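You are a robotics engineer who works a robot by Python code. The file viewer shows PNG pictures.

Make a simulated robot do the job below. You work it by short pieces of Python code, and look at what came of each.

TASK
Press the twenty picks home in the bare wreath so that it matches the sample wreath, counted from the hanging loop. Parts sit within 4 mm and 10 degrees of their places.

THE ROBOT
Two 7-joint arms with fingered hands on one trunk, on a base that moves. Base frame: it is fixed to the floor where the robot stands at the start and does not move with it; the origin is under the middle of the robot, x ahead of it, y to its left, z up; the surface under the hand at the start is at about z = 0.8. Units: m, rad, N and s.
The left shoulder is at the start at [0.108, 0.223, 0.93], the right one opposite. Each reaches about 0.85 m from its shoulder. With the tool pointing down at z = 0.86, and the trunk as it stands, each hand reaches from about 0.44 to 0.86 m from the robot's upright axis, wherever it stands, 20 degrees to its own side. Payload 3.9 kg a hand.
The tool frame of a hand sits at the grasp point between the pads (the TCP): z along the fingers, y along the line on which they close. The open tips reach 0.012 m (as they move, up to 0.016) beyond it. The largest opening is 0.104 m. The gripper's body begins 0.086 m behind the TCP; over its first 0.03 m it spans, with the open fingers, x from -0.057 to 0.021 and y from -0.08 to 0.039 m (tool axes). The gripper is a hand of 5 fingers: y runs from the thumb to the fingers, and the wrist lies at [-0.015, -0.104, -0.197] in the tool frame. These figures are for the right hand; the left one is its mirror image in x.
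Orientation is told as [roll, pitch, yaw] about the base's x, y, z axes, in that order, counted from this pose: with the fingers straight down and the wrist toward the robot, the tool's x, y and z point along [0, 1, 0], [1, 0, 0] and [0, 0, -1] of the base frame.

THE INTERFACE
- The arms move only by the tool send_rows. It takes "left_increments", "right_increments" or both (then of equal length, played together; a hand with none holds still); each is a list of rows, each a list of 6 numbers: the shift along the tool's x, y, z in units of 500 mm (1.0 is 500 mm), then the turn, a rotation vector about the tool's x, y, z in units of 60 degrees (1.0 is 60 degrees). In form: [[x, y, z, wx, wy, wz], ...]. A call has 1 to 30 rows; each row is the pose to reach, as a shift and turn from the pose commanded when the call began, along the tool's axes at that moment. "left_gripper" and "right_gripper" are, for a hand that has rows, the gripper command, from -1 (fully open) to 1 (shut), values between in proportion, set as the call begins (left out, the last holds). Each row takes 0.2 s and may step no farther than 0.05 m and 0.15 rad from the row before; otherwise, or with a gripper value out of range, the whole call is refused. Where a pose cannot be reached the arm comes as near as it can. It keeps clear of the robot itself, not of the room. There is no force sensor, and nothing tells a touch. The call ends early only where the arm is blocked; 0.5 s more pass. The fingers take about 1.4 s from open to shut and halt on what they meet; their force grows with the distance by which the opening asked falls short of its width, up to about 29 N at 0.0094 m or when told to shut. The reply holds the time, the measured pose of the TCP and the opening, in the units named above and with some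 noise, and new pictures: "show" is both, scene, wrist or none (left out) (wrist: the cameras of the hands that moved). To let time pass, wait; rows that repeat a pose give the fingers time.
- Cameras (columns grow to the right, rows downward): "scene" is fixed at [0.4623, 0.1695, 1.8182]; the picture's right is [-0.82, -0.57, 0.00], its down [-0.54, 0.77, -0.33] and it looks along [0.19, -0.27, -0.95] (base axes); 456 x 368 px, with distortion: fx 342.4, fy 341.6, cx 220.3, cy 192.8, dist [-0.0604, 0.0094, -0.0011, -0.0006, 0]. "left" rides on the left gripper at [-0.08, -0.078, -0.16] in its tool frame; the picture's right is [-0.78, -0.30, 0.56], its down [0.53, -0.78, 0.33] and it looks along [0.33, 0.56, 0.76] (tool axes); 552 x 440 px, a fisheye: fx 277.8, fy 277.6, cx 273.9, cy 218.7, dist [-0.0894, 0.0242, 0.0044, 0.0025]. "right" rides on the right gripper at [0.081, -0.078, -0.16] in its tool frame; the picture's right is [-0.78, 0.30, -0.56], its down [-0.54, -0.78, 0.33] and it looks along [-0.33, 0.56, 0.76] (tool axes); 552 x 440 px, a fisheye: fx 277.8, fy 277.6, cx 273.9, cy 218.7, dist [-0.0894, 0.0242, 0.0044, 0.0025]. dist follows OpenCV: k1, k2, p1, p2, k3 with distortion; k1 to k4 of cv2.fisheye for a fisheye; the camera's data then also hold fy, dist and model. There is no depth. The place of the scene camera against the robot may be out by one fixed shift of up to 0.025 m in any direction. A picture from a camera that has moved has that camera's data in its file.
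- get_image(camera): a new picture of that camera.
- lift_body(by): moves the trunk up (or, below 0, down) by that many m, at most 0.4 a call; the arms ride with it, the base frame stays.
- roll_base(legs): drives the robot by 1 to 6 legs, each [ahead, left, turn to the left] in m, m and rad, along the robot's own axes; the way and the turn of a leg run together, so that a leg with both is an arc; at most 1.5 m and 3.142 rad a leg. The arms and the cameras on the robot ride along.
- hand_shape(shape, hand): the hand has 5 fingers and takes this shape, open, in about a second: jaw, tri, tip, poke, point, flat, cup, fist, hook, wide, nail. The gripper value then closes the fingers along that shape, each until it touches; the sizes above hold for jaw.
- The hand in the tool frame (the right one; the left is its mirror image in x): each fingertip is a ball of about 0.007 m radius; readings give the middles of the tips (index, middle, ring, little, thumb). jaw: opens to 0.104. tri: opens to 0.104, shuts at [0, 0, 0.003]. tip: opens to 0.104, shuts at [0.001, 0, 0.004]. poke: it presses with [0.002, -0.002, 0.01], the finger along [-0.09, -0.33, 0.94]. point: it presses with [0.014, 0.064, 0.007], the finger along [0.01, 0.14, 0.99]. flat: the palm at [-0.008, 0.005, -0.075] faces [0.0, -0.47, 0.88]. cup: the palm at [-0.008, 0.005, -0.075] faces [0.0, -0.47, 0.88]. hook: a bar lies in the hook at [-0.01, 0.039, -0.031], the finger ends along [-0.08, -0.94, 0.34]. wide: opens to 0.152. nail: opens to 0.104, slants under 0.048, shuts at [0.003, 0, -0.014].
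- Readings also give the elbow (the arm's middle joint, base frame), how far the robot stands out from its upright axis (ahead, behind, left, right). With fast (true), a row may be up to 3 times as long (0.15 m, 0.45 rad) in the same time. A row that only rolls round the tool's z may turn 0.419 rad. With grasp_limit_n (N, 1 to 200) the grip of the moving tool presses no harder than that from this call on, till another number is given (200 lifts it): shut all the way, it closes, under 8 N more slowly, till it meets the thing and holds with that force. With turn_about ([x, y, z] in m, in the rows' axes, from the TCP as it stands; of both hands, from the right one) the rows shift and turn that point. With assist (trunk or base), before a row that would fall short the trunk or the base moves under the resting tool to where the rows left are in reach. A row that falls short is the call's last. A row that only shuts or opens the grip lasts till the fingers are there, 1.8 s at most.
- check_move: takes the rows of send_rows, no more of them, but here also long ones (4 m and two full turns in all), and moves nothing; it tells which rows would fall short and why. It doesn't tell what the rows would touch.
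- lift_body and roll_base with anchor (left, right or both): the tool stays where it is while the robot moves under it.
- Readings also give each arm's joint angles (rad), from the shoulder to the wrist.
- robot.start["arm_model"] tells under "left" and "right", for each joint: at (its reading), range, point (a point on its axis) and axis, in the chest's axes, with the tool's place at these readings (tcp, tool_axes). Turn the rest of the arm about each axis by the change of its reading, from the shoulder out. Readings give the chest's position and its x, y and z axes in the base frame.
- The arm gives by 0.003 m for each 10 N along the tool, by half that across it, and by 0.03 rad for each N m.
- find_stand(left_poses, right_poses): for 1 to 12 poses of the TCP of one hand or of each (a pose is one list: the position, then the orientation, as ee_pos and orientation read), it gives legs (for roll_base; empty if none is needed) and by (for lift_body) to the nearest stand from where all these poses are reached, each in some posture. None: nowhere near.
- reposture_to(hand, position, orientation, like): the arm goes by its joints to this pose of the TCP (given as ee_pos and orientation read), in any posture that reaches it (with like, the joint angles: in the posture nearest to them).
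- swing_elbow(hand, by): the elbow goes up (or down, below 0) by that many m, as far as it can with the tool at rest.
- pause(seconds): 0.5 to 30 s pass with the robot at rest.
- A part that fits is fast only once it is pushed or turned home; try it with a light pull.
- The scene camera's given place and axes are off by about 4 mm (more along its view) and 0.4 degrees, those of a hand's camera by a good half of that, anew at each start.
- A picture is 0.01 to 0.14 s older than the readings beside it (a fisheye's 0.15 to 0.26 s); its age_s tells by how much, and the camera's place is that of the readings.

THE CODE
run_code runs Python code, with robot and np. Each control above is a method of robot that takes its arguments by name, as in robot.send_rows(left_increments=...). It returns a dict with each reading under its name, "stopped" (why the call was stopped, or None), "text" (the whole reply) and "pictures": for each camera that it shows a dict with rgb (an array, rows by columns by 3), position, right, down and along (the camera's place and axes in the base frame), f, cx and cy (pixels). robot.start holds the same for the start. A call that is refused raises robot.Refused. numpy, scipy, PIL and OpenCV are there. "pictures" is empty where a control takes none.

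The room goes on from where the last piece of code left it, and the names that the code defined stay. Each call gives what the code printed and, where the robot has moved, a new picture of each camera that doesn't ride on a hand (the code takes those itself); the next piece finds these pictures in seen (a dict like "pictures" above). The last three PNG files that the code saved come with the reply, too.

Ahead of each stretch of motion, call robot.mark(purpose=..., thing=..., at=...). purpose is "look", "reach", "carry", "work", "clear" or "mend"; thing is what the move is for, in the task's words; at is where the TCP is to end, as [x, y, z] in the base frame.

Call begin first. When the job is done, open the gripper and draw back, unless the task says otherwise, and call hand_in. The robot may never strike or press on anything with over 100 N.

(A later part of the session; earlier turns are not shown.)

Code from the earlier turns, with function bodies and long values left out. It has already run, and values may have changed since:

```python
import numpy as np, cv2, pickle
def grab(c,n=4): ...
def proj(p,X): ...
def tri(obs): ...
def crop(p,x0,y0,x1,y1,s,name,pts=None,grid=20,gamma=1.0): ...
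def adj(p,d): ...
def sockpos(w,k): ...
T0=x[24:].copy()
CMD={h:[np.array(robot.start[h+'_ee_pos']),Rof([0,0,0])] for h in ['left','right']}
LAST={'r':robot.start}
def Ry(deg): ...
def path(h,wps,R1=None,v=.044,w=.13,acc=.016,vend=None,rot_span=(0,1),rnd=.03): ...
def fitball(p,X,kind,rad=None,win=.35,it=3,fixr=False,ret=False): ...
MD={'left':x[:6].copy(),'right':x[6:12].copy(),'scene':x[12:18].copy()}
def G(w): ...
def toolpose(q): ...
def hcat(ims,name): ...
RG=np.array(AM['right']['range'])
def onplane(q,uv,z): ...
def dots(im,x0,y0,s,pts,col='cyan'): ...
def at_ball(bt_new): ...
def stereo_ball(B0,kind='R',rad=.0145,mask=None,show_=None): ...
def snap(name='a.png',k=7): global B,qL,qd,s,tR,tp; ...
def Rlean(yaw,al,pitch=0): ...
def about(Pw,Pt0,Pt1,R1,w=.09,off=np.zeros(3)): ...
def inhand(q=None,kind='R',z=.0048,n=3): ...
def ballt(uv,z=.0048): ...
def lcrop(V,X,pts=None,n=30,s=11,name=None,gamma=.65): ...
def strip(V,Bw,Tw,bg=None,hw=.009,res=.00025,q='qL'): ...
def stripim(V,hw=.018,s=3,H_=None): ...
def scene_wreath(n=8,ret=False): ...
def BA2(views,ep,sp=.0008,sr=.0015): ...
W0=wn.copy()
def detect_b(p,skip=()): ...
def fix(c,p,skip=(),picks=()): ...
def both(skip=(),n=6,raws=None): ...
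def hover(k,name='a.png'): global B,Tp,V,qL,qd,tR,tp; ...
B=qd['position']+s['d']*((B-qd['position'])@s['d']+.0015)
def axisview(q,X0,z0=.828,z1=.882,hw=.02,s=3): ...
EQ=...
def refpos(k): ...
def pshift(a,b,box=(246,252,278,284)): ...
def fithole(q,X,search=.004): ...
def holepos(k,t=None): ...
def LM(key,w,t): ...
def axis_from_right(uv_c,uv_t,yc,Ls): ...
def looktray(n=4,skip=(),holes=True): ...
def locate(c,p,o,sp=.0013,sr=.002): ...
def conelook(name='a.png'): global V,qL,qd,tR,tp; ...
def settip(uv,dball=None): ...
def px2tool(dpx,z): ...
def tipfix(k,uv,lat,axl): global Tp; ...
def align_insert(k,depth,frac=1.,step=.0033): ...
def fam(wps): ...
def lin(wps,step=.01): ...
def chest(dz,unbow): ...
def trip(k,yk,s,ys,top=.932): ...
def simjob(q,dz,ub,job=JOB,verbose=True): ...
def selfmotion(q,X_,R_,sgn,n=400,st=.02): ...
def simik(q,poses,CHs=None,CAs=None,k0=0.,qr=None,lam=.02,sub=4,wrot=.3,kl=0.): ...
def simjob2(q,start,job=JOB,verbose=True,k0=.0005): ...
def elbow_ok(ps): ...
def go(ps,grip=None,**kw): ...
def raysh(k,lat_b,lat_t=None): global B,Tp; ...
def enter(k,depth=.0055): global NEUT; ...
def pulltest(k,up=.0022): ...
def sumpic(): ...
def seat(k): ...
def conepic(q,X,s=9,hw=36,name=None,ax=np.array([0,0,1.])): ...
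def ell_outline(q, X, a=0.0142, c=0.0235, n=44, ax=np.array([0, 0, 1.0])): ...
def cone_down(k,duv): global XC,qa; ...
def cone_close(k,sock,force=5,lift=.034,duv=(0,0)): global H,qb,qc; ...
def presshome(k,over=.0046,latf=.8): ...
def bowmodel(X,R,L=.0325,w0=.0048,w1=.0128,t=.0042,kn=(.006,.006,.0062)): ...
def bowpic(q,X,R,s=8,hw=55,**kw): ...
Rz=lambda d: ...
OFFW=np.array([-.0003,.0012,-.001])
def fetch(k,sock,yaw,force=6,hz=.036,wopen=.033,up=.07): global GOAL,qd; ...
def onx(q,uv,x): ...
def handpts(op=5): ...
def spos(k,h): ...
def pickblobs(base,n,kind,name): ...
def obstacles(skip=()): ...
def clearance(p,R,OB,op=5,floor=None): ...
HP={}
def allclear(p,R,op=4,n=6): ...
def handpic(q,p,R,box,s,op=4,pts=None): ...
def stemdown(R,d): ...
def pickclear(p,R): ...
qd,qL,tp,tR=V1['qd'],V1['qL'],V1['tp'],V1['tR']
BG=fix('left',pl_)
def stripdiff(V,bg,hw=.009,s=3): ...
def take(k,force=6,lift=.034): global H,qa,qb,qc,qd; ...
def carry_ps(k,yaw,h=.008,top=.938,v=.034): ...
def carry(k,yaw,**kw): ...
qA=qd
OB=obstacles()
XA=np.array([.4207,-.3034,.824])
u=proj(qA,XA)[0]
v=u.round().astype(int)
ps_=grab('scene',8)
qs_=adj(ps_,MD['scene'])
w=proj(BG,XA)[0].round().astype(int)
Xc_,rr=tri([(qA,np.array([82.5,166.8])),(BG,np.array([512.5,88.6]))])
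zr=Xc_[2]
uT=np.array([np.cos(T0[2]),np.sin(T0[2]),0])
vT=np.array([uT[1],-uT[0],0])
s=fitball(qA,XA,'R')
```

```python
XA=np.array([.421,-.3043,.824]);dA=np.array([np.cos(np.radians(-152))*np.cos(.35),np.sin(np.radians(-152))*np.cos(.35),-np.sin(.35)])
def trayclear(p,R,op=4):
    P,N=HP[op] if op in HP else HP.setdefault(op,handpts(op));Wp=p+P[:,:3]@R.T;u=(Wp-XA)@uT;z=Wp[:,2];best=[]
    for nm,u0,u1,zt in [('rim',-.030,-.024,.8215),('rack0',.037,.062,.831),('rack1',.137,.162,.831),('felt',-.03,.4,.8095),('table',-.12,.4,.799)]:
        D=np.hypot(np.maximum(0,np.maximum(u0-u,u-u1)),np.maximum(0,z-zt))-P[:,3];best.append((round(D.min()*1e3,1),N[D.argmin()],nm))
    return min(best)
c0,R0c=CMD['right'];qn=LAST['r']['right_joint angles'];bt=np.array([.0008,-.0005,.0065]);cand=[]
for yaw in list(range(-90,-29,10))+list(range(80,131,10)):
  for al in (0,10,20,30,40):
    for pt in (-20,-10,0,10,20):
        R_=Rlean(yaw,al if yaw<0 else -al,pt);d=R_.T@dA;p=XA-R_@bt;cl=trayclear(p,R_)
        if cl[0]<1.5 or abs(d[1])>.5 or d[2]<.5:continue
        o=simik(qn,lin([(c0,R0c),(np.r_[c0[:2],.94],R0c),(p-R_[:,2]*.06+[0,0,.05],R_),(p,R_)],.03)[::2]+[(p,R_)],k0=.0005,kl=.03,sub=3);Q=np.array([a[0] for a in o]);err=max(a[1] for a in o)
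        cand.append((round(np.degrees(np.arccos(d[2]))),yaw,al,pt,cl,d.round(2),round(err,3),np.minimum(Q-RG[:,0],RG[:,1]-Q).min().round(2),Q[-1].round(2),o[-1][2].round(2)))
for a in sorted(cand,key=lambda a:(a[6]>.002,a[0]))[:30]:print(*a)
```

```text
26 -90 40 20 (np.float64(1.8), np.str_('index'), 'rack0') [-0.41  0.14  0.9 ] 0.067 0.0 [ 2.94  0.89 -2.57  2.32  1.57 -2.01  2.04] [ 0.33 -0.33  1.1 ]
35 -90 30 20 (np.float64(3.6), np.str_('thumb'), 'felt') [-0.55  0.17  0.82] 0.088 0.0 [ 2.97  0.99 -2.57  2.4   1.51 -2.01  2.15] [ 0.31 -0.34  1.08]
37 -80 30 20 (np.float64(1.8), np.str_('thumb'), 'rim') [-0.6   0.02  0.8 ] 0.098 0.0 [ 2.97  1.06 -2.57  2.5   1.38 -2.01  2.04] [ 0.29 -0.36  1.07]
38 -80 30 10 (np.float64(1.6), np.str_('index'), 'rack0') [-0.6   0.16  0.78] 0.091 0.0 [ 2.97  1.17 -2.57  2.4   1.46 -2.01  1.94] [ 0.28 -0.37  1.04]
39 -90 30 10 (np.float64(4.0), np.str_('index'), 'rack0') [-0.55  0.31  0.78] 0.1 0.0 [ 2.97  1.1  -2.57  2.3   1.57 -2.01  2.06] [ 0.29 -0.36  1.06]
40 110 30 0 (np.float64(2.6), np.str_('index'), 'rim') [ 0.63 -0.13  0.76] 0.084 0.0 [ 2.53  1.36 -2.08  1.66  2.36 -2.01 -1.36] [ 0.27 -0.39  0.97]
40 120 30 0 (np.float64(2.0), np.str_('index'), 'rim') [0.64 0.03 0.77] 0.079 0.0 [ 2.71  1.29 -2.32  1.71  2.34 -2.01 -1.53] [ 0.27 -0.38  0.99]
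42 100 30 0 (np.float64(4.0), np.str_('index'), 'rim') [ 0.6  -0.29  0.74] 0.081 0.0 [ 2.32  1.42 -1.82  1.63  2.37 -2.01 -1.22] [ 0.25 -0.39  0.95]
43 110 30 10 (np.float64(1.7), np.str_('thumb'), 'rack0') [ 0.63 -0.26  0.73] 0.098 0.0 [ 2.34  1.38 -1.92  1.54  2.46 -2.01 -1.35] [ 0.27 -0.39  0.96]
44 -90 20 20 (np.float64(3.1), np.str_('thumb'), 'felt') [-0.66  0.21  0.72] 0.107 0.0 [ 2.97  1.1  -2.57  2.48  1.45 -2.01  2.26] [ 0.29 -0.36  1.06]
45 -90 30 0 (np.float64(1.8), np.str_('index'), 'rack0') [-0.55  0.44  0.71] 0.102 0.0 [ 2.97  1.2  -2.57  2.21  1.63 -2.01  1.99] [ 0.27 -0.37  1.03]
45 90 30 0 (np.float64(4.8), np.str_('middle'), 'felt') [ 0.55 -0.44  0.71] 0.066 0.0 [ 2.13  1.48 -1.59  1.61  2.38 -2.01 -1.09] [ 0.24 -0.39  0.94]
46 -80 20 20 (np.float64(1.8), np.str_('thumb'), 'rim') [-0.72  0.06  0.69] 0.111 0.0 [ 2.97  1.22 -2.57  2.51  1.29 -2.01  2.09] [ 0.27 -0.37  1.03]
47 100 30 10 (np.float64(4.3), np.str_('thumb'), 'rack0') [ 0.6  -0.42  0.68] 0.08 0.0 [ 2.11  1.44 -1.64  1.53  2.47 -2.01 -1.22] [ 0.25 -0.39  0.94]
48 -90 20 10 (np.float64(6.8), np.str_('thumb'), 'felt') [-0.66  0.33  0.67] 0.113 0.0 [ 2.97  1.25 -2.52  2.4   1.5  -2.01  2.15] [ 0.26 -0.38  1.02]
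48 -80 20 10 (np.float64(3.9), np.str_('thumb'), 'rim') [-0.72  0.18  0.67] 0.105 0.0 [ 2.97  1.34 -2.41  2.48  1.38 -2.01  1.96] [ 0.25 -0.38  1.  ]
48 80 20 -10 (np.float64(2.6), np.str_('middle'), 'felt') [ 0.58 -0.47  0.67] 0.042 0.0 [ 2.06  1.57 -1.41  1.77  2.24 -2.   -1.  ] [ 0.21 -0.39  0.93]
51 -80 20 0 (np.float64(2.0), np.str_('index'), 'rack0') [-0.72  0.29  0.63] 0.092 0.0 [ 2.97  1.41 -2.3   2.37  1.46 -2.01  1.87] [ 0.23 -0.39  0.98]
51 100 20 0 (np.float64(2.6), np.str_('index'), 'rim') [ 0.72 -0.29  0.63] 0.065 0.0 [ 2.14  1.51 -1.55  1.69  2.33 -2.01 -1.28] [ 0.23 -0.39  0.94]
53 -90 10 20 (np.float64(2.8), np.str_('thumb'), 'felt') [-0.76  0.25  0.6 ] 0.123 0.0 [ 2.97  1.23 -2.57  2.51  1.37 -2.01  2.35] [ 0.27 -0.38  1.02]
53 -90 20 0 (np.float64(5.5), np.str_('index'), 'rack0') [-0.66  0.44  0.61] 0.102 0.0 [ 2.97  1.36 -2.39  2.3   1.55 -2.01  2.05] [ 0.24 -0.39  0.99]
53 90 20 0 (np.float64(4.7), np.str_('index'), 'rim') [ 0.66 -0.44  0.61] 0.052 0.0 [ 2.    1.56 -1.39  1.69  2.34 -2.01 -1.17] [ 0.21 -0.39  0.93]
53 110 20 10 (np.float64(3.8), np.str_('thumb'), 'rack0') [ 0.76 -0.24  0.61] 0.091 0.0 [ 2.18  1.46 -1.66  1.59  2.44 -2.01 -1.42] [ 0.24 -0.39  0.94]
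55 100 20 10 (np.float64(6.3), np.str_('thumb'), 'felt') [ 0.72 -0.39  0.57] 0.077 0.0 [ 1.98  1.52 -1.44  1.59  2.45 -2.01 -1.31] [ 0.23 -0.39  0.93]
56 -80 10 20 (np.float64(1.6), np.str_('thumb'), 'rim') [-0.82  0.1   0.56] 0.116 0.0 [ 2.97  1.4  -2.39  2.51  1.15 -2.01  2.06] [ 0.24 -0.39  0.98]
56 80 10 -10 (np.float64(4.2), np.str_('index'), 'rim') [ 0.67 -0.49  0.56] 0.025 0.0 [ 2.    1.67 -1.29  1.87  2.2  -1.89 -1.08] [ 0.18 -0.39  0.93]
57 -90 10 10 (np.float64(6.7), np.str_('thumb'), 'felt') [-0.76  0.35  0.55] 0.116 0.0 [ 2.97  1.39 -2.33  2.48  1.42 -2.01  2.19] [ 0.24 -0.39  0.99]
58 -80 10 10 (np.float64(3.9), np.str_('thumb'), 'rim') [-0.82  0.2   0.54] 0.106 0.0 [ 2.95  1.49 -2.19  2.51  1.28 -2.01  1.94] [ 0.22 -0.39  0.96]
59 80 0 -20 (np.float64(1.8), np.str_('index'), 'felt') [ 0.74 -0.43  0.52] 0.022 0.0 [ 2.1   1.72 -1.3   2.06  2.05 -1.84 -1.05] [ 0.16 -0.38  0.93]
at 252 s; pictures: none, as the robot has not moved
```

```python
cand=[]
for yaw in (55,60,65,70,75):
  for al in (-5,0,5,10):
    for pt in (-15,-10,-5,0):
        R_=Rlean(yaw,al,pt);d=R_.T@dA;p=XA-R_@bt;cl=trayclear(p,R_);th=np.array([0,-.0235,-.003]);gap=np.linalg.norm(th-d*(th@d))-.0075-.002
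        o=simik(qn,lin([(c0,R0c),(np.r_[c0[:2],.94],R0c),(p-R_[:,2]*.06+[0,0,.04],R_),(p,R_)],.03)[::2]+[(p,R_)],k0=.0005,kl=.03,sub=3);Q=np.array([a[0] for a in o]);err=max(a[1] for a in o[-3:])
        if cl[0]>2.5 and gap>.003:cand.append((yaw,al,pt,cl,'stem gap',round(gap*1e3,1),d.round(2),round(err,3),np.minimum(Q-RG[:,0],RG[:,1]-Q).min().round(2),Q[-1].round(2),o[-1][2].round(2)))
for a in cand:print(*a)
```

```text
[ 2.14  1.88 -1.33  2.08  2.07 -1.63 -0.89] [ 0.11 -0.37  0.92]
60 5 -5 (np.float64(7.2), np.str_('index'), 'felt') stem gap 7.1 [ 0.53 -0.77  0.37] 0.0 0.19 [ 2.13  1.92 -1.34  2.05  2.14 -1.59 -0.95] [ 0.1  -0.36  0.91]
60 5 0 (np.float64(9.3), np.str_('index'), 'felt') stem gap 6.1 [ 0.53 -0.8   0.3 ] 0.0 0.23 [ 2.12  1.95 -1.36  2.02  2.2  -1.56 -1.02] [ 0.09 -0.36  0.91]
60 10 -10 (np.float64(4.5), np.str_('index'), 'felt') stem gap 7.7 [ 0.55 -0.74  0.39] 0.0 0.18 [ 2.18  1.93 -1.34  2.14  2.03 -1.59 -0.91] [ 0.1  -0.36  0.91]
60 10 -5 (np.float64(6.5), np.str_('index'), 'felt') stem gap 6.8 [ 0.55 -0.77  0.32] 0.0 0.22 [ 2.18  1.97 -1.36  2.11  2.1  -1.55 -0.98] [ 0.09 -0.36  0.91]
60 10 0 (np.float64(8.5), np.str_('index'), 'felt') stem gap 5.9 [ 0.55 -0.8   0.25] 0.0 0.27 [ 2.17  2.   -1.38  2.07  2.17 -1.52 -1.05] [ 0.08 -0.35  0.9 ]
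65 -5 -15 (np.float64(3.0), np.str_('middle'), 'felt') stem gap 10.3 [ 0.53 -0.62  0.57] 0.0 0.0 [ 2.06  1.74 -1.29  1.98  2.1  -1.79 -0.86] [ 0.15 -0.38  0.93]
65 -5 -10 (np.float64(5.0), np.str_('middle'), 'felt') stem gap 9.4 [ 0.53 -0.67  0.52] 0.0 0.0 [ 2.03  1.78 -1.29  1.95  2.16 -1.75 -0.92] [ 0.14 -0.38  0.93]
65 -5 -5 (np.float64(7.1), np.str_('middle'), 'felt') stem gap 8.5 [ 0.53 -0.71  0.45] 0.0 0.03 [ 2.01  1.81 -1.29  1.92  2.22 -1.71 -0.98] [ 0.13 -0.38  0.93]
65 -5 0 (np.float64(9.1), np.str_('middle'), 'felt') stem gap 7.5 [ 0.53 -0.75  0.39] 0.0 0.07 [ 1.99  1.84 -1.31  1.89  2.29 -1.67 -1.04] [ 0.12 -0.37  0.93]
65 0 -15 (np.float64(3.8), np.str_('index'), 'felt') stem gap 10.1 [ 0.57 -0.64  0.53] 0.0 0.01 [ 2.09  1.79 -1.3   2.04  2.06 -1.74 -0.88] [ 0.14 -0.38  0.93]
65 0 -10 (np.float64(5.9), np.str_('index'), 'felt') stem gap 9.2 [ 0.57 -0.68  0.47] 0.0 0.04 [ 2.07  1.82 -1.3   2.01  2.13 -1.7  -0.94] [ 0.13 -0.38  0.93]
65 0 -5 (np.float64(7.9), np.str_('index'), 'felt') stem gap 8.3 [ 0.57 -0.72  0.41] 0.0 0.12 [ 2.06  1.86 -1.31  1.97  2.19 -1.66 -1.  ] [ 0.12 -0.37  0.92]
65 0 0 (np.float64(10.0), np.str_('index'), 'felt') stem gap 7.4 [ 0.57 -0.75  0.34] 0.0 0.16 [ 2.04  1.88 -1.33  1.94  2.26 -1.63 -1.07] [ 0.11 -0.37  0.92]
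65 5 -15 (np.float64(3.1), np.str_('index'), 'felt') stem gap 9.7 [ 0.59 -0.65  0.48] 0.0 0.05 [ 2.13  1.84 -1.31  2.1   2.03 -1.69 -0.9 ] [ 0.12 -0.37  0.92]
65 5 -10 (np.float64(5.2), np.str_('index'), 'felt') stem gap 8.9 [ 0.59 -0.69  0.42] 0.0 0.08 [ 2.11  1.87 -1.31  2.06  2.1  -1.65 -0.97] [ 0.11 -0.37  0.92]
65 5 -5 (np.float64(7.2), np.str_('index'), 'felt') stem gap 8.1 [ 0.59 -0.72  0.36] 0.0 0.16 [ 2.1   1.9  -1.33  2.03  2.17 -1.62 -1.04] [ 0.1  -0.37  0.92]
65 5 0 (np.float64(9.3), np.str_('index'), 'felt') stem gap 7.3 [ 0.59 -0.75  0.29] 0.0 0.2 [ 2.09  1.93 -1.35  1.99  2.24 -1.59 -1.1 ] [ 0.1  -0.36  0.92]
65 10 -10 (np.float64(4.5), np.str_('index'), 'felt') stem gap 8.6 [ 0.62 -0.7   0.37] 0.0 0.13 [ 2.16  1.92 -1.33  2.12  2.07 -1.61 -1.  ] [ 0.1  -0.36  0.91]
65 10 -5 (np.float64(6.5), np.str_('index'), 'felt') stem gap 7.8 [ 0.62 -0.73  0.3 ] 0.0 0.17 [ 2.15  1.95 -1.35  2.08  2.14 -1.57 -1.07] [ 0.09 -0.36  0.91]
65 10 0 (np.float64(8.5), np.str_('index'), 'felt') stem gap 7.1 [ 0.62 -0.75  0.24] 0.0 0.2 [ 2.14  1.98 -1.37  2.04  2.21 -1.55 -1.14] [ 0.08 -0.36  0.91]
70 -5 -15 (np.float64(3.0), np.str_('middle'), 'felt') stem gap 11.1 [ 0.6  -0.57  0.56] 0.0 0.0 [ 2.05  1.73 -1.29  1.98  2.11 -1.81 -0.93] [ 0.16 -0.38  0.93]
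70 -5 -10 (np.float64(5.0), np.str_('middle'), 'felt') stem gap 10.3 [ 0.6  -0.62  0.51] 0.0 0.01 [ 2.02  1.76 -1.28  1.94  2.17 -1.78 -0.99] [ 0.15 -0.38  0.93]
70 -5 -5 (np.float64(7.1), np.str_('middle'), 'felt') stem gap 9.5 [ 0.6  -0.66  0.46] 0.0 0.04 [ 1.99  1.79 -1.28  1.9   2.24 -1.74 -1.04] [ 0.14 -0.38  0.93]
70 -5 0 (np.float64(9.1), np.str_('middle'), 'felt') stem gap 8.7 [ 0.6 -0.7  0.4] 0.0 0.03 [ 1.96  1.81 -1.29  1.87  2.3  -1.71 -1.1 ] [ 0.13 -0.38  0.93]
70 0 -15 (np.float64(3.8), np.str_('index'), 'felt') stem gap 10.8 [ 0.63 -0.59  0.51] 0.0 0.02 [ 2.08  1.77 -1.29  2.03  2.08 -1.76 -0.96] [ 0.14 -0.38  0.93]
70 0 -10 (np.float64(5.9), np.str_('index'), 'felt') stem gap 10.1 [ 0.63 -0.63  0.46] 0.0 0.05 [ 2.05  1.81 -1.29  1.99  2.15 -1.73 -1.02] [ 0.13 -0.38  0.93]
70 0 -5 (np.float64(7.9), np.str_('index'), 'felt') stem gap 9.3 [ 0.63 -0.67  0.4 ] 0.0 0.05 [ 2.03  1.83 -1.29  1.95  2.21 -1.69 -1.08] [ 0.12 -0.37  0.93]
70 0 0 (np.float64(8.8), np.str_('index'), 'rim') stem gap 8.5 [ 0.63 -0.7   0.34] 0.0 0.08 [ 2.01  1.86 -1.31  1.91  2.28 -1.66 -1.14] [ 0.12 -0.37  0.93]
70 5 -15 (np.float64(3.1), np.str_('index'), 'felt') stem gap 10.5 [ 0.66 -0.6   0.46] 0.0 0.06 [ 2.11  1.83 -1.3   2.09  2.06 -1.71 -0.99] [ 0.13 -0.38  0.92]
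70 5 -10 (np.float64(5.2), np.str_('index'), 'felt') stem gap 9.8 [ 0.66 -0.64  0.4 ] 0.0 0.1 [ 2.09  1.86 -1.3   2.05  2.12 -1.68 -1.05] [ 0.12 -0.37  0.92]
70 5 -5 (np.float64(7.2), np.str_('index'), 'felt') stem gap 9.1 [ 0.66 -0.67  0.35] 0.0 0.1 [ 2.07  1.88 -1.31  2.01  2.19 -1.64 -1.12] [ 0.11 -0.37  0.92]
70 5 0 (np.float64(8.4), np.str_('index'), 'rim') stem gap 8.4 [ 0.66 -0.7   0.29] 0.0 0.13 [ 2.06  1.91 -1.33  1.96  2.26 -1.62 -1.18] [ 0.1  -0.37  0.92]
70 10 -10 (np.float64(4.5), np.str_('index'), 'felt') stem gap 9.5 [ 0.68 -0.65  0.35] 0.0 0.14 [ 2.14  1.91 -1.32  2.1   2.1  -1.63 -1.08] [ 0.1  -0.37  0.91]
70 10 -5 (np.float64(6.5), np.str_('index'), 'felt') stem gap 8.8 [ 0.68 -0.68  0.29] 0.0 0.14 [ 2.12  1.94 -1.34  2.06  2.17 -1.6  -1.15] [ 0.09 -0.36  0.91]
70 10 0 (np.float64(8.1), np.str_('index'), 'rim') stem gap 8.2 [ 0.68 -0.7   0.23] 0.0 0.21 [ 2.11  1.96 -1.36  2.01  2.24 -1.58 -1.22] [ 0.09 -0.36  0.91]
75 -5 -15 (np.float64(3.0), np.str_('middle'), 'felt') stem gap 11.8 [ 0.65 -0.51  0.55] 0.004 0.0 [ 2.04  1.71 -1.28  1.97  2.12 -1.84 -1.  ] [ 0.16 -0.39  0.93]
75 -5 -10 (np.float64(5.0), np.str_('middle'), 'felt') stem gap 11.1 [ 0.65 -0.56  0.51] 0.0 0.0 [ 2.    1.74 -1.27  1.93  2.18 -1.81 -1.06] [ 0.15 -0.38  0.93]
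75 -5 -5 (np.float64(6.5), np.str_('index'), 'rim') stem gap 10.4 [ 0.65 -0.6   0.46] 0.0 0.0 [ 1.96  1.76 -1.26  1.89  2.25 -1.78 -1.11] [ 0.15 -0.38  0.93]
75 -5 0 (np.float64(7.4), np.str_('index'), 'rim') stem gap 9.7 [ 0.65 -0.64  0.4 ] 0.0 0.04 [ 1.94  1.78 -1.27  1.85  2.32 -1.75 -1.17] [ 0.14 -0.38  0.93]
75 0 -15 (np.float64(3.8), np.str_('index'), 'felt') stem gap 11.5 [ 0.69 -0.53  0.5 ] 0.0 0.0 [ 2.06  1.76 -1.28  2.02  2.1  -1.78 -1.03] [ 0.15 -0.38  0.93]
75 0 -10 (np.float64(5.9), np.str_('index'), 'felt') stem gap 10.9 [ 0.69 -0.57  0.45] 0.0 0.0 [ 2.03  1.79 -1.27  1.98  2.16 -1.75 -1.09] [ 0.14 -0.38  0.93]
75 0 -5 (np.float64(6.3), np.str_('index'), 'rim') stem gap 10.2 [ 0.69 -0.61  0.4 ] 0.0 0.06 [ 2.01  1.81 -1.28  1.94  2.23 -1.73 -1.15] [ 0.13 -0.38  0.93]
75 0 0 (np.float64(6.9), np.str_('index'), 'rim') stem gap 9.6 [ 0.69 -0.64  0.34] 0.0 0.08 [ 1.98  1.83 -1.29  1.89  2.3  -1.7  -1.21] [ 0.12 -0.37  0.93]
75 5 -15 (np.float64(3.1), np.str_('index'), 'felt') stem gap 11.2 [ 0.71 -0.55  0.44] 0.0 0.02 [ 2.09  1.82 -1.29  2.07  2.08 -1.73 -1.07] [ 0.13 -0.38  0.92]
75 5 -10 (np.float64(5.2), np.str_('index'), 'felt') stem gap 10.6 [ 0.71 -0.58  0.39] 0.0 0.08 [ 2.07  1.84 -1.29  2.03  2.14 -1.7  -1.13] [ 0.12 -0.37  0.92]
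75 5 -5 (np.float64(6.1), np.str_('index'), 'rim') stem gap 10.0 [ 0.71 -0.61  0.34] 0.0 0.1 [ 2.05  1.86 -1.3   1.99  2.21 -1.67 -1.19] [ 0.11 -0.37  0.92]
75 5 0 (np.float64(6.5), np.str_('index'), 'rim') stem gap 9.5 [ 0.71 -0.64  0.28] 0.0 0.13 [ 2.03  1.88 -1.32  1.94  2.29 -1.66 -1.26] [ 0.11 -0.37  0.93]
75 10 -10 (np.float64(4.5), np.str_('index'), 'felt') stem gap 10.3 [ 0.74 -0.59  0.33] 0.0 0.12 [ 2.12  1.9  -1.31  2.08  2.12 -1.65 -1.17] [ 0.11 -0.37  0.92]
75 10 -5 (np.float64(5.8), np.str_('index'), 'rim') stem gap 9.8 [ 0.74 -0.62  0.27] 0.0 0.15 [ 2.1   1.92 -1.33  2.03  2.2  -1.63 -1.24] [ 0.1  -0.36  0.92]
75 10 0 (np.float64(6.2), np.str_('index'), 'rim') stem gap 9.3 [ 0.74 -0.64  0.22] 0.0 0.18 [ 2.08  1.93 -1.35  1.98  2.27 -1.61 -1.3 ] [ 0.09 -0.36  0.92]
at 252 s; pictures: none, as the robot has not moved
```

```python
c,Rc=CMD['right'];RA=Ry(60);tgt=XA+[0,0,.036]
ps=[(c.copy(),Rc.copy())]+path('right',[np.r_[c[:2],.935],np.r_[XA[:2]+[.02,.03],.925],tgt],RA,rnd=[.03,.04],rot_span=(.15,.92))
robot.mark(purpose='mend',thing='fallen red ball pick in the tray',at=(XA+[0,0,.0065]).tolist());print(len(ps),elbow_ok(ps))
r=go(ps,G(.031),grasp_limit_n=12);print(r['right_joint angles'],r['right_elbow'])
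qd=looktray(n=8);tp,tR=toolpose(qd);print(list(qd['o']),qd['rms'],((tp-tgt)*1e3).round(1),((np.array(r['right_ee_pos'])-tgt)*1e3).round(1))
s=fitball(qd,XA,'R');XA2=onplane(qd,s['uv'],.824);print(XA2,'dist',.0145/np.sin(s['al']),np.linalg.norm(XA2-qd['position']))
u=s['uv'].round().astype(int);crop(qd,u[0]-60,u[1]-45,u[0]+60,u[1]+55,8,'a.png',gamma=.7,grid=10,pts=proj(qd,[XA2,XA2+dA*.037]))
```

```text
17 0.9669818552538366
[2.161, 1.861, -1.276, 1.936, 2.262, -1.705, -0.888] [0.1189, -0.3731, 0.9085]
[('p', (1, 4)), ('h', (0, 1)), ('h', (0, 4)), ('h', (0, 0))] 0.16200906068364215 [ 1.  -0.8 -0.9] [0.3 0.2 0. ]
[ 0.4206 -0.3058  0.824 ] dist 0.22809156564511066 0.22213846739607024
at 257 s; pictures: scene, a.png
```

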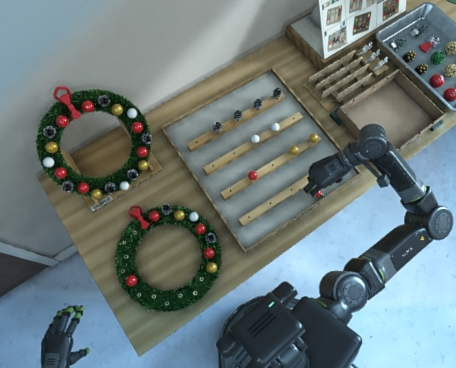

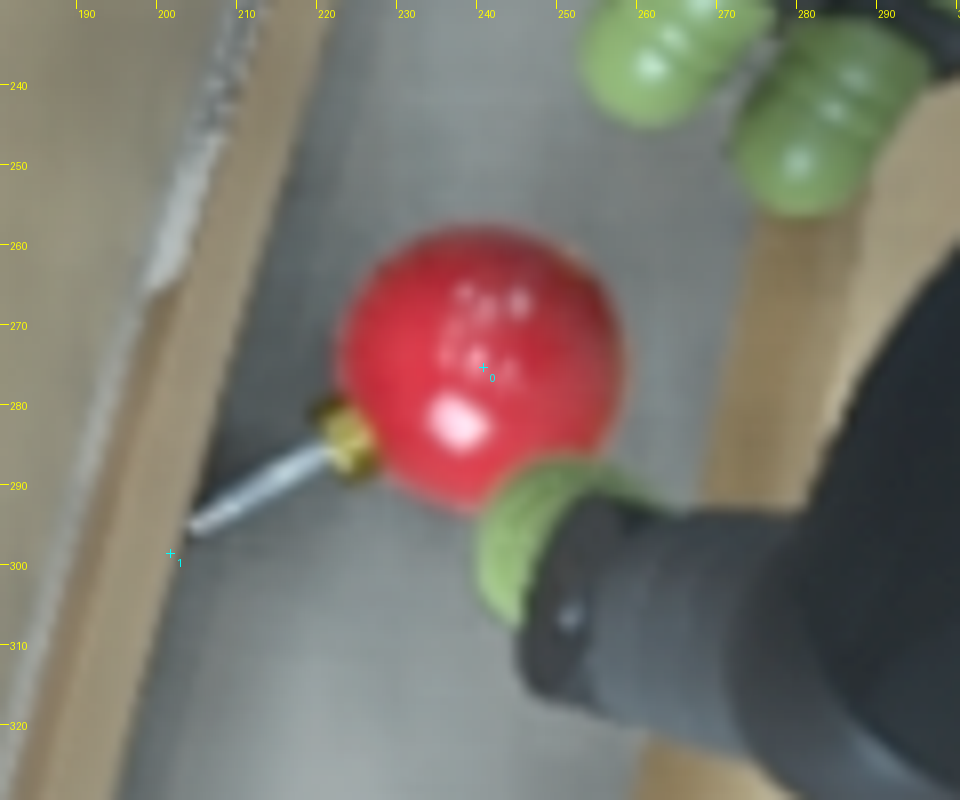

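```python
sA=fitball(qA,XA,'R');print(tri([(qA,sA['uv']),(qd,s['uv'])]));print(tri([(adj(qA['raw'],MD['right']),sA['uv']),(adj(qd['raw'],MD['right']),s['uv'])]))
print({k:round(v['r']*1e3,2) for k,v in list(qA['o'].items())+list(qd['o'].items()) if 'r' in v},np.sin(sA['al'])*np.linalg.norm(XA-qA['position']),np.sin(s['al'])*np.linalg.norm(XA2-qd['position']))
# felt height from the rack's foot line in both views
for q_,uvs in ((qA,[(253.5,354),(319,437)]),(qd,[(273.5,257),(268.5,292),(259.5,338)])):
    print([[round((onplane(q_,np.array(u_,float),z_)-XA)@uT*1e3,1) for z_ in (.8095,.806)] for u_ in uvs])
print([round((onplane(qd,np.array(u_,float),.831)-XA)@uT*1e3,1) for u_ in [(288.5,257),(283.5,278)]])
```

```text
(array([ 0.4211, -0.3055,  0.8226]), [array([ 0.2, -0.1]), array([-0.2, -0.1])])
(array([ 0.4208, -0.3061,  0.8227]), [array([ 0.7, -0.3]), array([-0.8, -0.4])])
{('p', (0, 1)): np.float64(14.22), ('p', (1, 4)): np.float64(14.31)} 0.014337348701535574 0.01412155582400889
[[np.float64(36.2), np.float64(37.6)], [np.float64(34.4), np.float64(35.8)]]
[[np.float64(34.2), np.float64(36.2)], [np.float64(36.5), np.float64(38.6)], [np.float64(37.3), np.float64(39.3)]]
[np.float64(36.6), np.float64(35.6)]
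at 257 s; pictures: none, as the robot has not moved
```

```python
XA=onplane(qd,s['uv'],.8229);Tt=onplane(qd,np.array([204.8,295.2]),.8229-.0128);dA=(Tt-XA);print(XA,np.linalg.norm(dA),np.degrees(np.arctan2(dA[1],dA[0])));dA/=np.linalg.norm(dA);azA=np.degrees(np.arctan2(dA[1],dA[0]))
OB=obstacles();c0,R0c=CMD['right'];qn=LAST['r']['right_joint angles'];S=sockpos(W0,13)
for XL in (np.array([.675,.135,.8135]),):
 for psi in (-45,-30,-15,0):
  az=azA+psi-60;dL=Rz(psi-60)@dA
  for al in (30,38):
   R2=Rlean(az-90,-al,0);d=R2.T@dL;p2=XL-R2@bt;b,f=clearance(p2,R2,OB,op=4,floor=lambda W:.799);b0=clearance(XL+[0,0,.0065],Ry(psi),OB,op=4)[0]
   R3=stemdown(R2,d)
   for dpsi in (0,-30):
    R4=Rz(dpsi)@R3;p4=S+[0,0,.0183]-R4@bt
    w=[(c0,R0c),(XA+[0,0,.0065],R0c),(np.r_[XA[:2],.92],R0c),(np.r_[XL[:2],.92],Ry(psi)),(XL+[0,0,.0065],Ry(psi)),(p2,R2),(p2+[0,0,.07],R2),(p4+[0,0,.05],R4),(p4,R4)]
    o=simik(qn,lin(w,.025),k0=.0005,kl=.03,sub=2);Q=np.array([a[0] for a in o]);E=np.array([a[2] for a in o]);m=E[:,0]>.3
    print(psi,al,dpsi,'yaw2',round((az-90+180)%360-180),d.round(2),'clear',round(b0[0]*1e3),round(b[0]*1e3),b[1],b[2],round(f[0]*1e3),'ins',round(clearance(p4,R4,OB,op=4)[0][0]*1e3),'err',round(max(a[1] for a in o),3),'m',np.minimum(Q-RG[:,0],RG[:,1]-Q).min().round(2),'elbow min',E[m][E[m,2].argmin()].round(2),Q[-1].round(1))
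```

```text
[ 0.4212 -0.3057  0.8229] 0.033675991507481746 -153.919228324647
-45 30 0 yaw2 11 [ 0.61 -0.    0.79] clear 45 30 palm3 pick3 5 ins 8 err 0.0 m 0.07 elbow min [ 0.48 -0.28  0.97] [ 2.5 -0.3 -1.8  1.5  1.4 -1.7  1.2]
-45 30 -30 yaw2 11 [ 0.61 -0.    0.79] clear 45 30 palm3 pick3 5 ins 8 err 0.05 m 0.0 elbow min [ 0.48 -0.28  0.97] [ 2.5 -0.4 -1.9  1.1  1.6 -2.   1.4]
-45 38 0 yaw2 11 [ 0.49 -0.    0.87] clear 45 17 wrist pick6 3 ins 10 err 0.0 m 0.08 elbow min [ 0.47 -0.29  0.95] [ 2.5 -0.2 -1.7  1.6  1.4 -1.6  1.3]
-45 38 -30 yaw2 11 [ 0.49 -0.    0.87] clear 45 17 wrist pick6 3 ins 10 err 0.013 m 0.0 elbow min [ 0.47 -0.29  0.95] [ 2.5 -0.4 -1.8  1.2  1.6 -1.9  1.5]
-30 30 0 yaw2 26 [0.61 0.   0.79] clear 47 30 palm3 pick1 5 ins 9 err 0.0 m 0.14 elbow min [ 0.48 -0.27  0.93] [ 2.5 -0.2 -1.7  1.7  1.3 -1.6  1.1]
-30 30 -30 yaw2 26 [0.61 0.   0.79] clear 47 30 palm3 pick1 5 ins 9 err 0.012 m 0.0 elbow min [ 0.48 -0.27  0.93] [ 2.5 -0.4 -1.8  1.3  1.5 -1.9  1.3]
-30 38 0 yaw2 26 [0.49 0.   0.87] clear 47 16 palm3 pick3 3 ins 10 err 0.0 m 0.14 elbow min [ 0.48 -0.28  0.91] [ 2.4 -0.1 -1.7  1.7  1.3 -1.6  1.1]
-30 38 -30 yaw2 26 [0.49 0.   0.87] clear 47 16 palm3 pick3 3 ins 10 err 0.0 m 0.06 elbow min [ 0.48 -0.28  0.91] [ 2.5 -0.3 -1.7  1.4  1.5 -1.8  1.4]
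-15 30 0 yaw2 41 [0.61 0.   0.79] clear 49 26 palm3 bow 5 ins 9 err 0.0 m 0.17 elbow min [ 0.5  -0.25  0.9 ] [ 2.4 -0.1 -1.6  1.8  1.1 -1.6  0.9]
-15 30 -30 yaw2 41 [0.61 0.   0.79] clear 49 26 palm3 bow 5 ins 8 err 0.0 m 0.08 elbow min [ 0.5  -0.25  0.9 ] [ 2.5 -0.3 -1.7  1.5  1.4 -1.8  1.2]
-15 38 0 yaw2 41 [0.49 0.   0.87] clear 49 15 palm3 bow 3 ins 10 err 0.0 m 0.17 elbow min [ 0.49 -0.25  0.88] [ 2.3 -0.  -1.6  1.8  1.2 -1.5  0.9]
-15 38 -30 yaw2 41 [0.49 0.   0.87] clear 49 15 palm3 bow 3 ins 10 err 0.0 m 0.16 elbow min [ 0.49 -0.25  0.88] [ 2.4 -0.2 -1.7  1.6  1.4 -1.7  1.3]
0 30 0 yaw2 56 [ 0.61 -0.    0.79] clear 52 23 palm3 bow 5 ins 8 err 0.0 m 0.17 elbow min [ 0.51 -0.23  0.89] [ 2.3  0.  -1.6  2.   1.  -1.4  0.7]
0 30 -30 yaw2 56 [ 0.61 -0.    0.79] clear 52 23 palm3 bow 5 ins 9 err 0.0 m 0.17 elbow min [ 0.51 -0.23  0.89] [ 2.4 -0.2 -1.7  1.7  1.2 -1.7  1.1]
0 38 0 yaw2 56 [ 0.49 -0.    0.87] clear 52 10 palm3 bow 3 ins 10 err 0.0 m 0.17 elbow min [ 0.51 -0.22  0.88] [ 2.2  0.1 -1.5  1.9  1.1 -1.4  0.7]
0 38 -30 yaw2 56 [ 0.49 -0.    0.87] clear 52 10 palm3 bow 3 ins 10 err 0.0 m 0.17 elbow min [ 0.51 -0.22  0.88] [ 2.4 -0.1 -1.6  1.7  1.2 -1.6  1.1]
at 257 s; pictures: none, as the robot has not moved
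```

```python
c,R=CMD['right'];tp,tR=toolpose(qd);d=XA-tp-tR@EQ['R'];d[2]=.5*d[2]+.5*(XA[2]+EQ['R'][2]-c[2]);go(path('right',[c+d],v=.016,acc=.008))
qa=looktray(n=6);tp,tR=toolpose(qa);c,R=CMD['right'];zt=np.mean([tp[2],c[2],LAST['r']['right_ee_pos'][2]])-XA[2];sa=fitball(qa,XA,'R');e=ballt(sa['uv'],zt)-EQ['R']
print('open px',sa['uv'].round(1),'err',(e*1e3).round(1),[round((z-XA[2])*1e3,1) for z in (tp[2],c[2],LAST['r']['right_ee_pos'][2])])
if np.hypot(*e[:2])>.0015 or e[2]<-.0012 or e[2]>.0016: go([(c+R@e,R)]);c=CMD['right'][0];zt=.0065;print('corrected')
r=go([(c,R),(c,R)],G(.0205),grasp_limit_n=6);qb=looktray();print('closed',r['right_grip_width'],inhand(qb,'R')[0]['uv'].round(1))
XL=np.array([.675,.135,.8132]);robot.mark(purpose='mend',thing='set the fallen red pick down in the ring for a regrip',at=(XL+[0,0,.0065]).tolist())
r=go([(c+[0,0,z],R) for z in np.array([.12,.3,.53,.77,1])*.034]);qc=looktray(n=6);s,tc=inhand(qc,'R');print('lifted',r['right_grip_width'],s['uv'].round(1))
H=dict(kind='R',ball=ballt(s['uv'],zt));H['tip']=H['ball']+R.T@dA*.0385;crop(qc,195,225,305,320,8,'a.png',gamma=.7,grid=10,pts=proj(tc,[H['ball'],H['tip']]))
```

```text
open px [260.1 268. ] err [-0.4  0.5  0.4] [np.float64(5.8), np.float64(7.0), np.float64(7.8)]
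closed 0.0248 [260.2 267.8]
lifted 0.0247 [259.9 267.3]
at 261 s; pictures: scene, a.png
```

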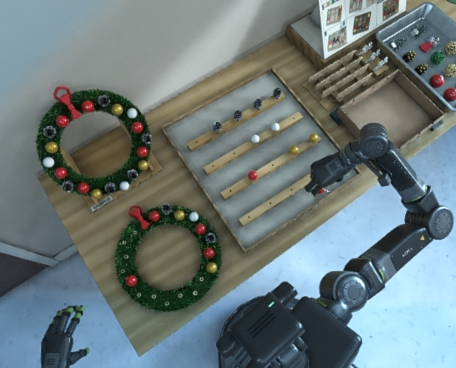

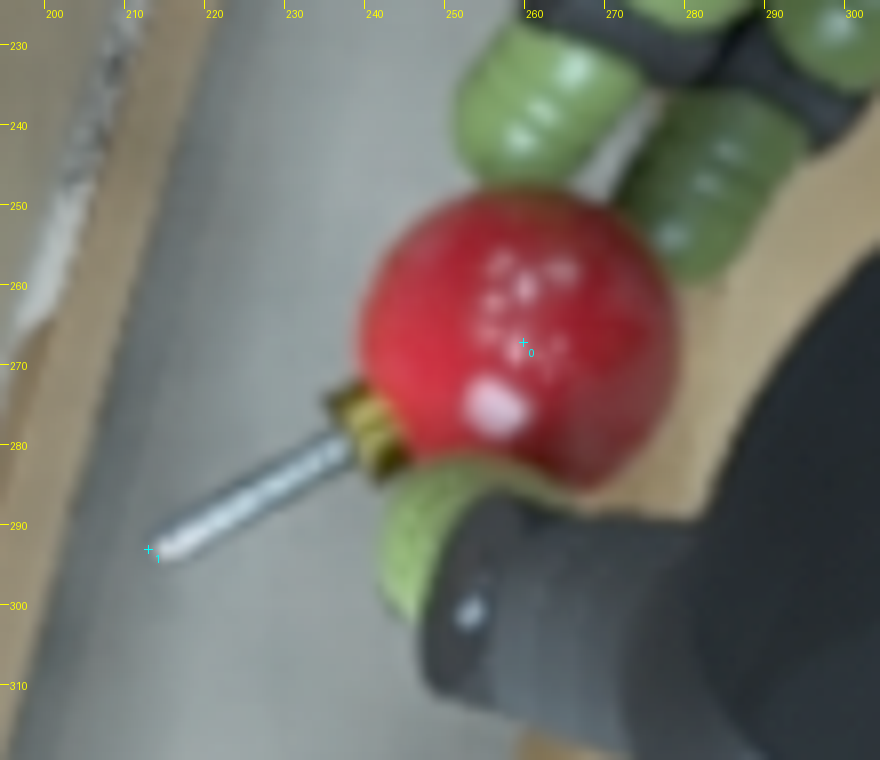

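```python
c,R=CMD['right'];RL_=Ry(-45);tgt=np.r_[XL[:2],.8127+.0018]-RL_@H['ball']
ps=path('right',[np.r_[c[:2]+[.005,.01],.92],np.r_[tgt[:2],.92],tgt],RL_,v=.036,acc=.009,w=.13,rnd=[.035,.04],rot_span=(.06,.88))
L_=lin([(c,R)]+ps,.01);print(len(ps),min(clearance(p_,R_,OB,op=1,floor=lambda W:.799)[0] for p_,R_ in L_),min(pickclear(p_,R_) for p_,R_ in L_),elbow_ok(ps))
r=go(ps);print(r['right_grip_width'],r['right_elbow'],r['right_joint angles'])
V=both();qd,qL,tp,tR=V['qd'],V['qL'],V['tp'],V['tR'];B=tp+tR@H['ball'];Tp=tp+tR@H['tip'];print(len(qd['o']),B,Tp,inhand(qd,'R')[0]['uv'])
u=proj(qL,B)[0].round().astype(int);hcat([crop(qd,195,225,305,320,6,None,gamma=.7,grid=10,pts=proj(qd,[B,Tp])),crop(qL,u[0]-40,u[1]-40,u[0]+40,u[1]+35,8,None,gamma=.7,grid=10,pts=proj(qL,[B,Tp]))],'a.png')
```

```text
21 (np.float64(0.03449584000888492), np.str_('index'), np.str_('pick6')) (np.float64(0.022460533928594824), np.str_('pick6')) 0.9696460268688125
0.0247 [0.5179, -0.092, 1.0792] [2.44, 0.028, -1.803, 1.667, 1.55, -1.719, 2.206]
10 [0.6754 0.1375 0.8132] [0.6683 0.1724 0.7986] [260.2185 267.9834]
at 266 s; pictures: scene, a.png
```

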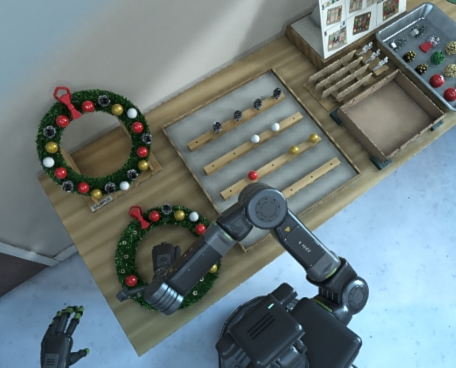

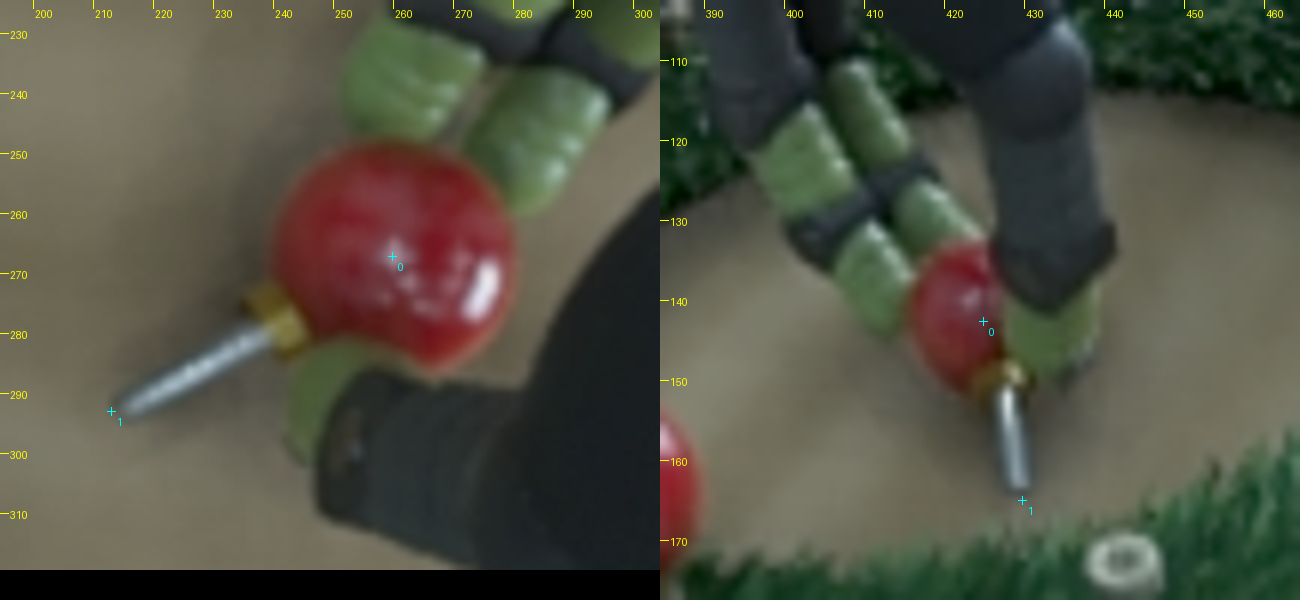

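```python
c,R=CMD['right'];r=go([(c,R)],G(.036),grasp_limit_n=12)
V=both();qd,qL,tp,tR=V['qd'],V['qL'],V['tp'],V['tR'];s=fitball(qd,B,'R');XL=onplane(qd,s['uv'],.8127);print(s['uv'],XL,B,r['right_grip_width'])
if np.linalg.norm(XL[:2]-B[:2])<.002:
    azL=np.degrees(np.arctan2(*(Tp-B)[1::-1]));R2=Rlean(azL-90,-33,0);bt=np.array([.0004,-.0005,.0065]);ps=about(XL,tR.T@(XL-tp),bt,R2,w=.12)
    print(len(ps),azL,min(clearance(p_,R_,OB,op=7,floor=lambda W:.7982)[1] for p_,R_ in ps),min(clearance(p_,R_,OB,op=7)[0] for p_,R_ in ps),elbow_ok(ps))
    robot.mark(purpose='mend',thing='regrip the red pick along its stem',at=ps[-1][0].tolist());r=go(ps);print(r['right_elbow'])
    V=both();qd,qL,tp,tR=V['qd'],V['qL'],V['tp'],V['tR'];s=fitball(qd,XL,'R');s2=fitball(qL,XL,'R',fixr=True);print(len(qd['o']),s['uv'],s2 and s2['uv'],s2 and tri([(qd,s['uv']),(qL,s2['uv'])]),(tR.T@(onplane(qd,s['uv'],.8127)-tp)*1e3).round(1))
u=proj(qL,XL)[0].round().astype(int);hcat([crop(qd,195,225,305,320,6,None,gamma=.7,grid=10,pts=proj(qd,[XL,Tp])),crop(qL,u[0]-40,u[1]-40,u[0]+40,u[1]+35,8,None,gamma=.7,grid=10,pts=proj(qL,[XL,Tp]))],'a.png')
```

```text
[259.232  267.9143] [0.6751 0.1369 0.8127] [0.6754 0.1375 0.8132] 0.0367
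10 101.45572118914149 (np.float64(0.005780082030078182), np.str_('middle')) (np.float64(0.026971319545322163), np.str_('palm3'), np.str_('pick3')) 0.9853042993171265
[0.4687, -0.285, 0.9871]
11 [257.8187 267.6039] [425.075  142.1681] (array([0.6749, 0.1375, 0.8137]), [array([ 0. , -0.1]), array([0., 0.])]) [ 2.  -0.5  7.1]
at 271 s; pictures: scene, a.png
```

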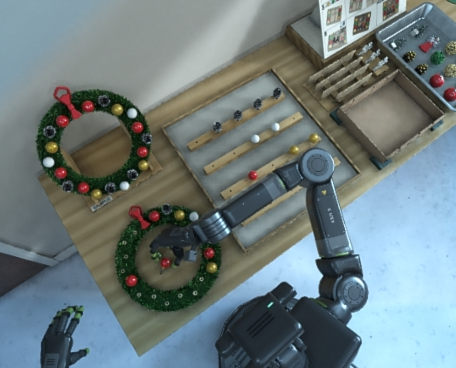

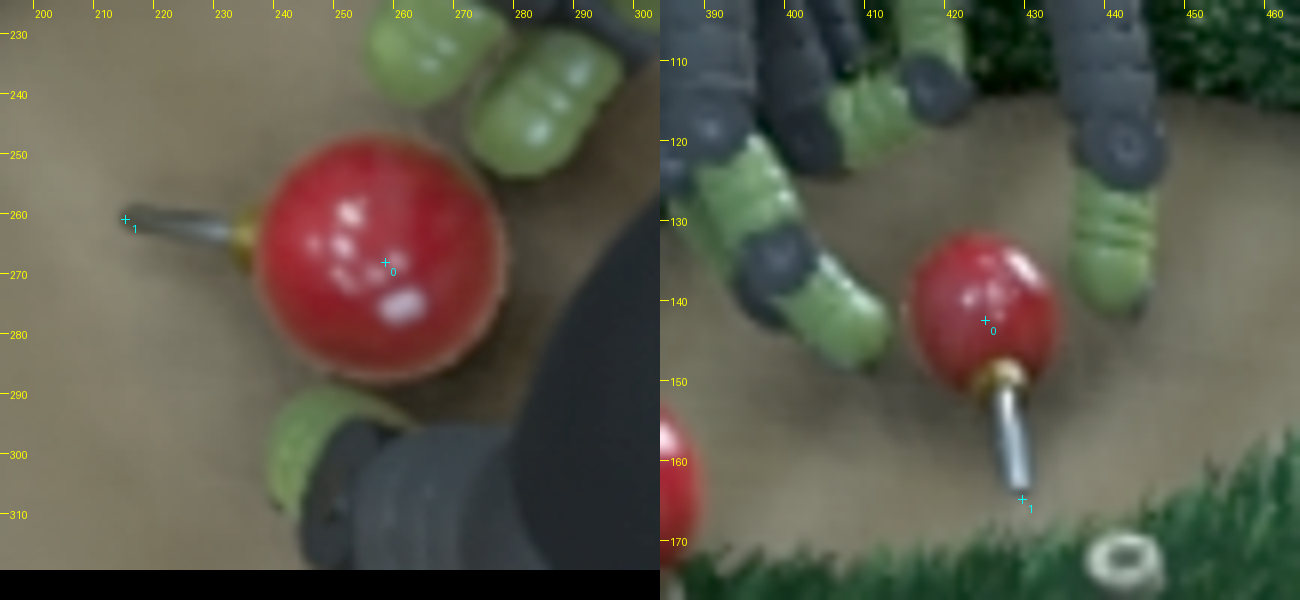

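```python
XL=np.array([.6749,.1375,.8135]);b=tR.T@(XL-tp);e=b-np.array([.0008,-.0005,.0065]);print(b*1e3);c,R=CMD['right']
r=go([(c+R@e,R)],G(.030));c=CMD['right'][0].copy();V=both();qd,qL,tp,tR=V['qd'],V['qL'],V['tp'],V['tR'];s=fitball(qd,XL,'R');s2=fitball(qL,XL,'R',fixr=True);X_=tri([(qd,s['uv']),(qL,s2['uv'])])[0];b=tR.T@(X_-tp);print(s['uv'],b*1e3)
assert np.hypot(b[0]-.0008,b[1]+.0003)<.0017 and .0053<b[2]<.0083
r=go([(c,R),(c,R)],G(.0205),grasp_limit_n=6);print('closed',r['right_grip_width'])
robot.mark(purpose='carry',thing='recovered red ball pick to socket 13',at=(sockpos(W0,13)+[0,0,.025]).tolist())
r=go([(c+[0,0,z],R) for z in np.array([.15,.4,.7,1])*.024]);V=both();qd,qL,tp,tR=V['qd'],V['qL'],V['tp'],V['tR'];B=tp+tR@b;s=fitball(qd,B,'R');s2=fitball(qL,B,'R',fixr=True);B,rr=tri([(qd,s['uv']),(qL,s2['uv'])]);print(r['right_grip_width'],s['uv'],tR.T@(B-tp)*1e3,rr)
Tp=B+np.array([np.cos(np.radians(azL))*.94,np.sin(np.radians(azL))*.94,-.34])*.0369;u=proj(qd,Tp)[0].round().astype(int);w=proj(qL,Tp)[0].round().astype(int)
hcat([crop(qd,u[0]-10,u[1]-14,u[0]+24,u[1]+14,20,None,gamma=.8,grid=2,pts=proj(qd,[Tp])),crop(qL,w[0]-14,w[1]-20,w[0]+14,w[1]+8,20,None,gamma=.8,grid=2,pts=proj(qL,[Tp]))],'a.png')
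```

```text
[ 2.3374 -0.8737  6.3817]
[260.5617 266.4796] [0.6527 1.1207 6.3051]
closed 0.0255
0.0262 [260.1774 267.0917] [0.4039 0.5253 7.1924] [array([-0.2,  0.3]), array([-0.2, -0. ])]
at 274 s; pictures: scene, a.png
```

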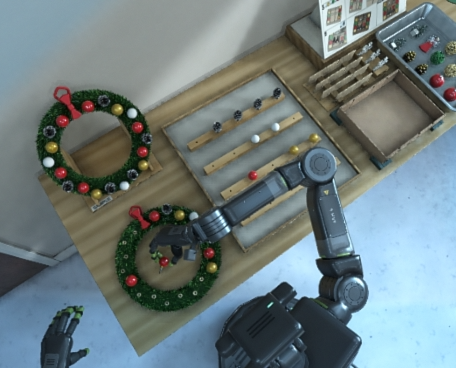

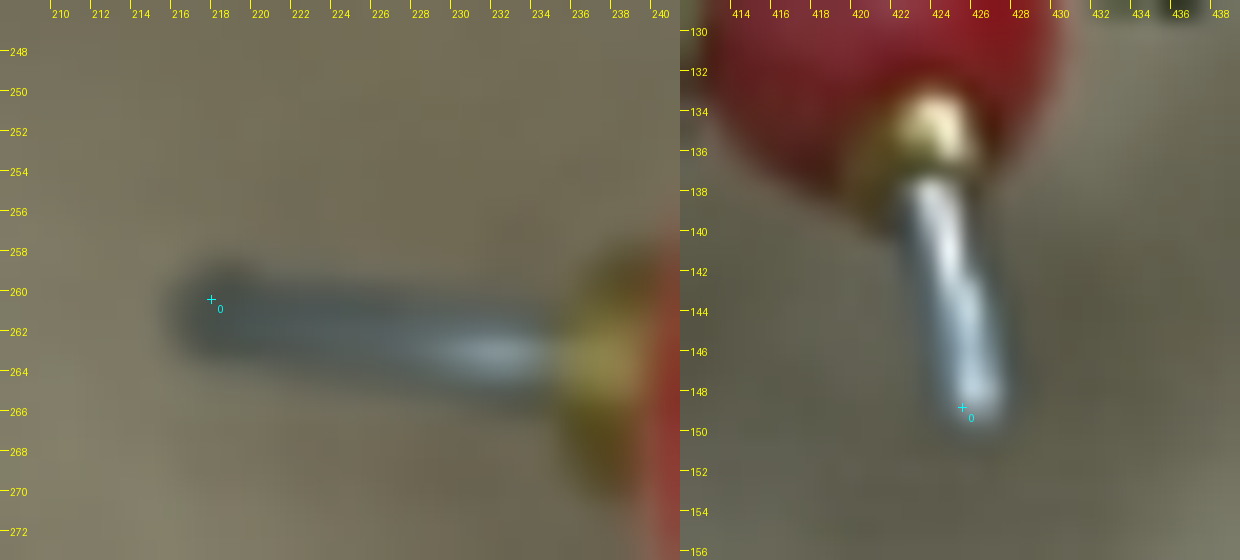

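```python
Tc,rr=tri([(qd,np.array([218.1,261.1])),(qL,np.array([426.2,148.5]))]);print(np.linalg.norm(Tc-B),rr);dT=tR.T@(Tc-B);dT/=np.linalg.norm(dT)
H=dict(kind='R',ball=tR.T@(B-tp));H['tip']=H['ball']+dT*.0385;print(H,dT)
c0,R0c=CMD['right'];S=sockpos(W0,13);qn=LAST['r']['right_joint angles'];OB=obstacles()
R4=Rz(22)@stemdown(R0c,dT);p=S+[0,0,.008]-R4@H['tip']-OFFW
ps=path('right',[c0+[-.004,.012,.055],p+[0,0,.02],p],R4,v=.025,w=.12,acc=.008,rnd=[.025,.014],rot_span=(.08,.86))
L_=lin([(c0,R0c)]+ps,.006);print(len(ps),min(clearance(p_,R_,OB,op=1)[0] for p_,R_ in L_),min(pickclear(p_,R_) for p_,R_ in L_[:-3]),min((p_+R_@H['tip'])[2] for p_,R_ in L_),elbow_ok(ps),clearance(p-[0,0,.028],R4,OB,op=5))
o=simik(qn,ps+[(p-[0,0,.03],R4)],k0=.0005,kl=.03);print(o[-1][0].round(2),(p+R4@[.081,-.078,-.16]).round(3))
r=go(ps);print(r['right_grip_width'],r['right_elbow']);hover(13)
```

```text
0.03651524272281559 [array([-0.1,  0.2]), array([-0.1, -0. ])]
{'kind': 'R', 'ball': array([0.0004, 0.0005, 0.0072]), 'tip': array([ 0.0237, -0.0001,  0.0378])} [ 0.6053 -0.0173  0.7958]
15 (np.float64(0.03849583841084141), np.str_('index'), np.str_('ring')) (np.float64(0.01966422711753279), np.str_('ring')) 0.8291124627852345 1.0034764445116553 ((np.float64(0.010959083770564306), np.str_('index'), np.str_('ring')), (np.float64(0.03952526971065207), np.str_('index')))
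[ 2.59 -0.17 -1.78  1.79  1.29 -1.43  1.08] [0.482 0.322 0.959]
0.0254 [0.5067, -0.0382, 1.1003]
px [260.23 267.44] shift [-0.1  0.  -0.1] stereo-model [-1.3  0.7  0.7]
n 7 0.17 11 0.22 tool-cmd [ 0.5  1.2 -1.3] tip-sock [ 0.9 -0.1  7.9] head-sock [ 0.9  0.  46.4]
strip +x is world [ 0.98  0.19 -0.  ]
at 278 s; pictures: scene, a.png
```

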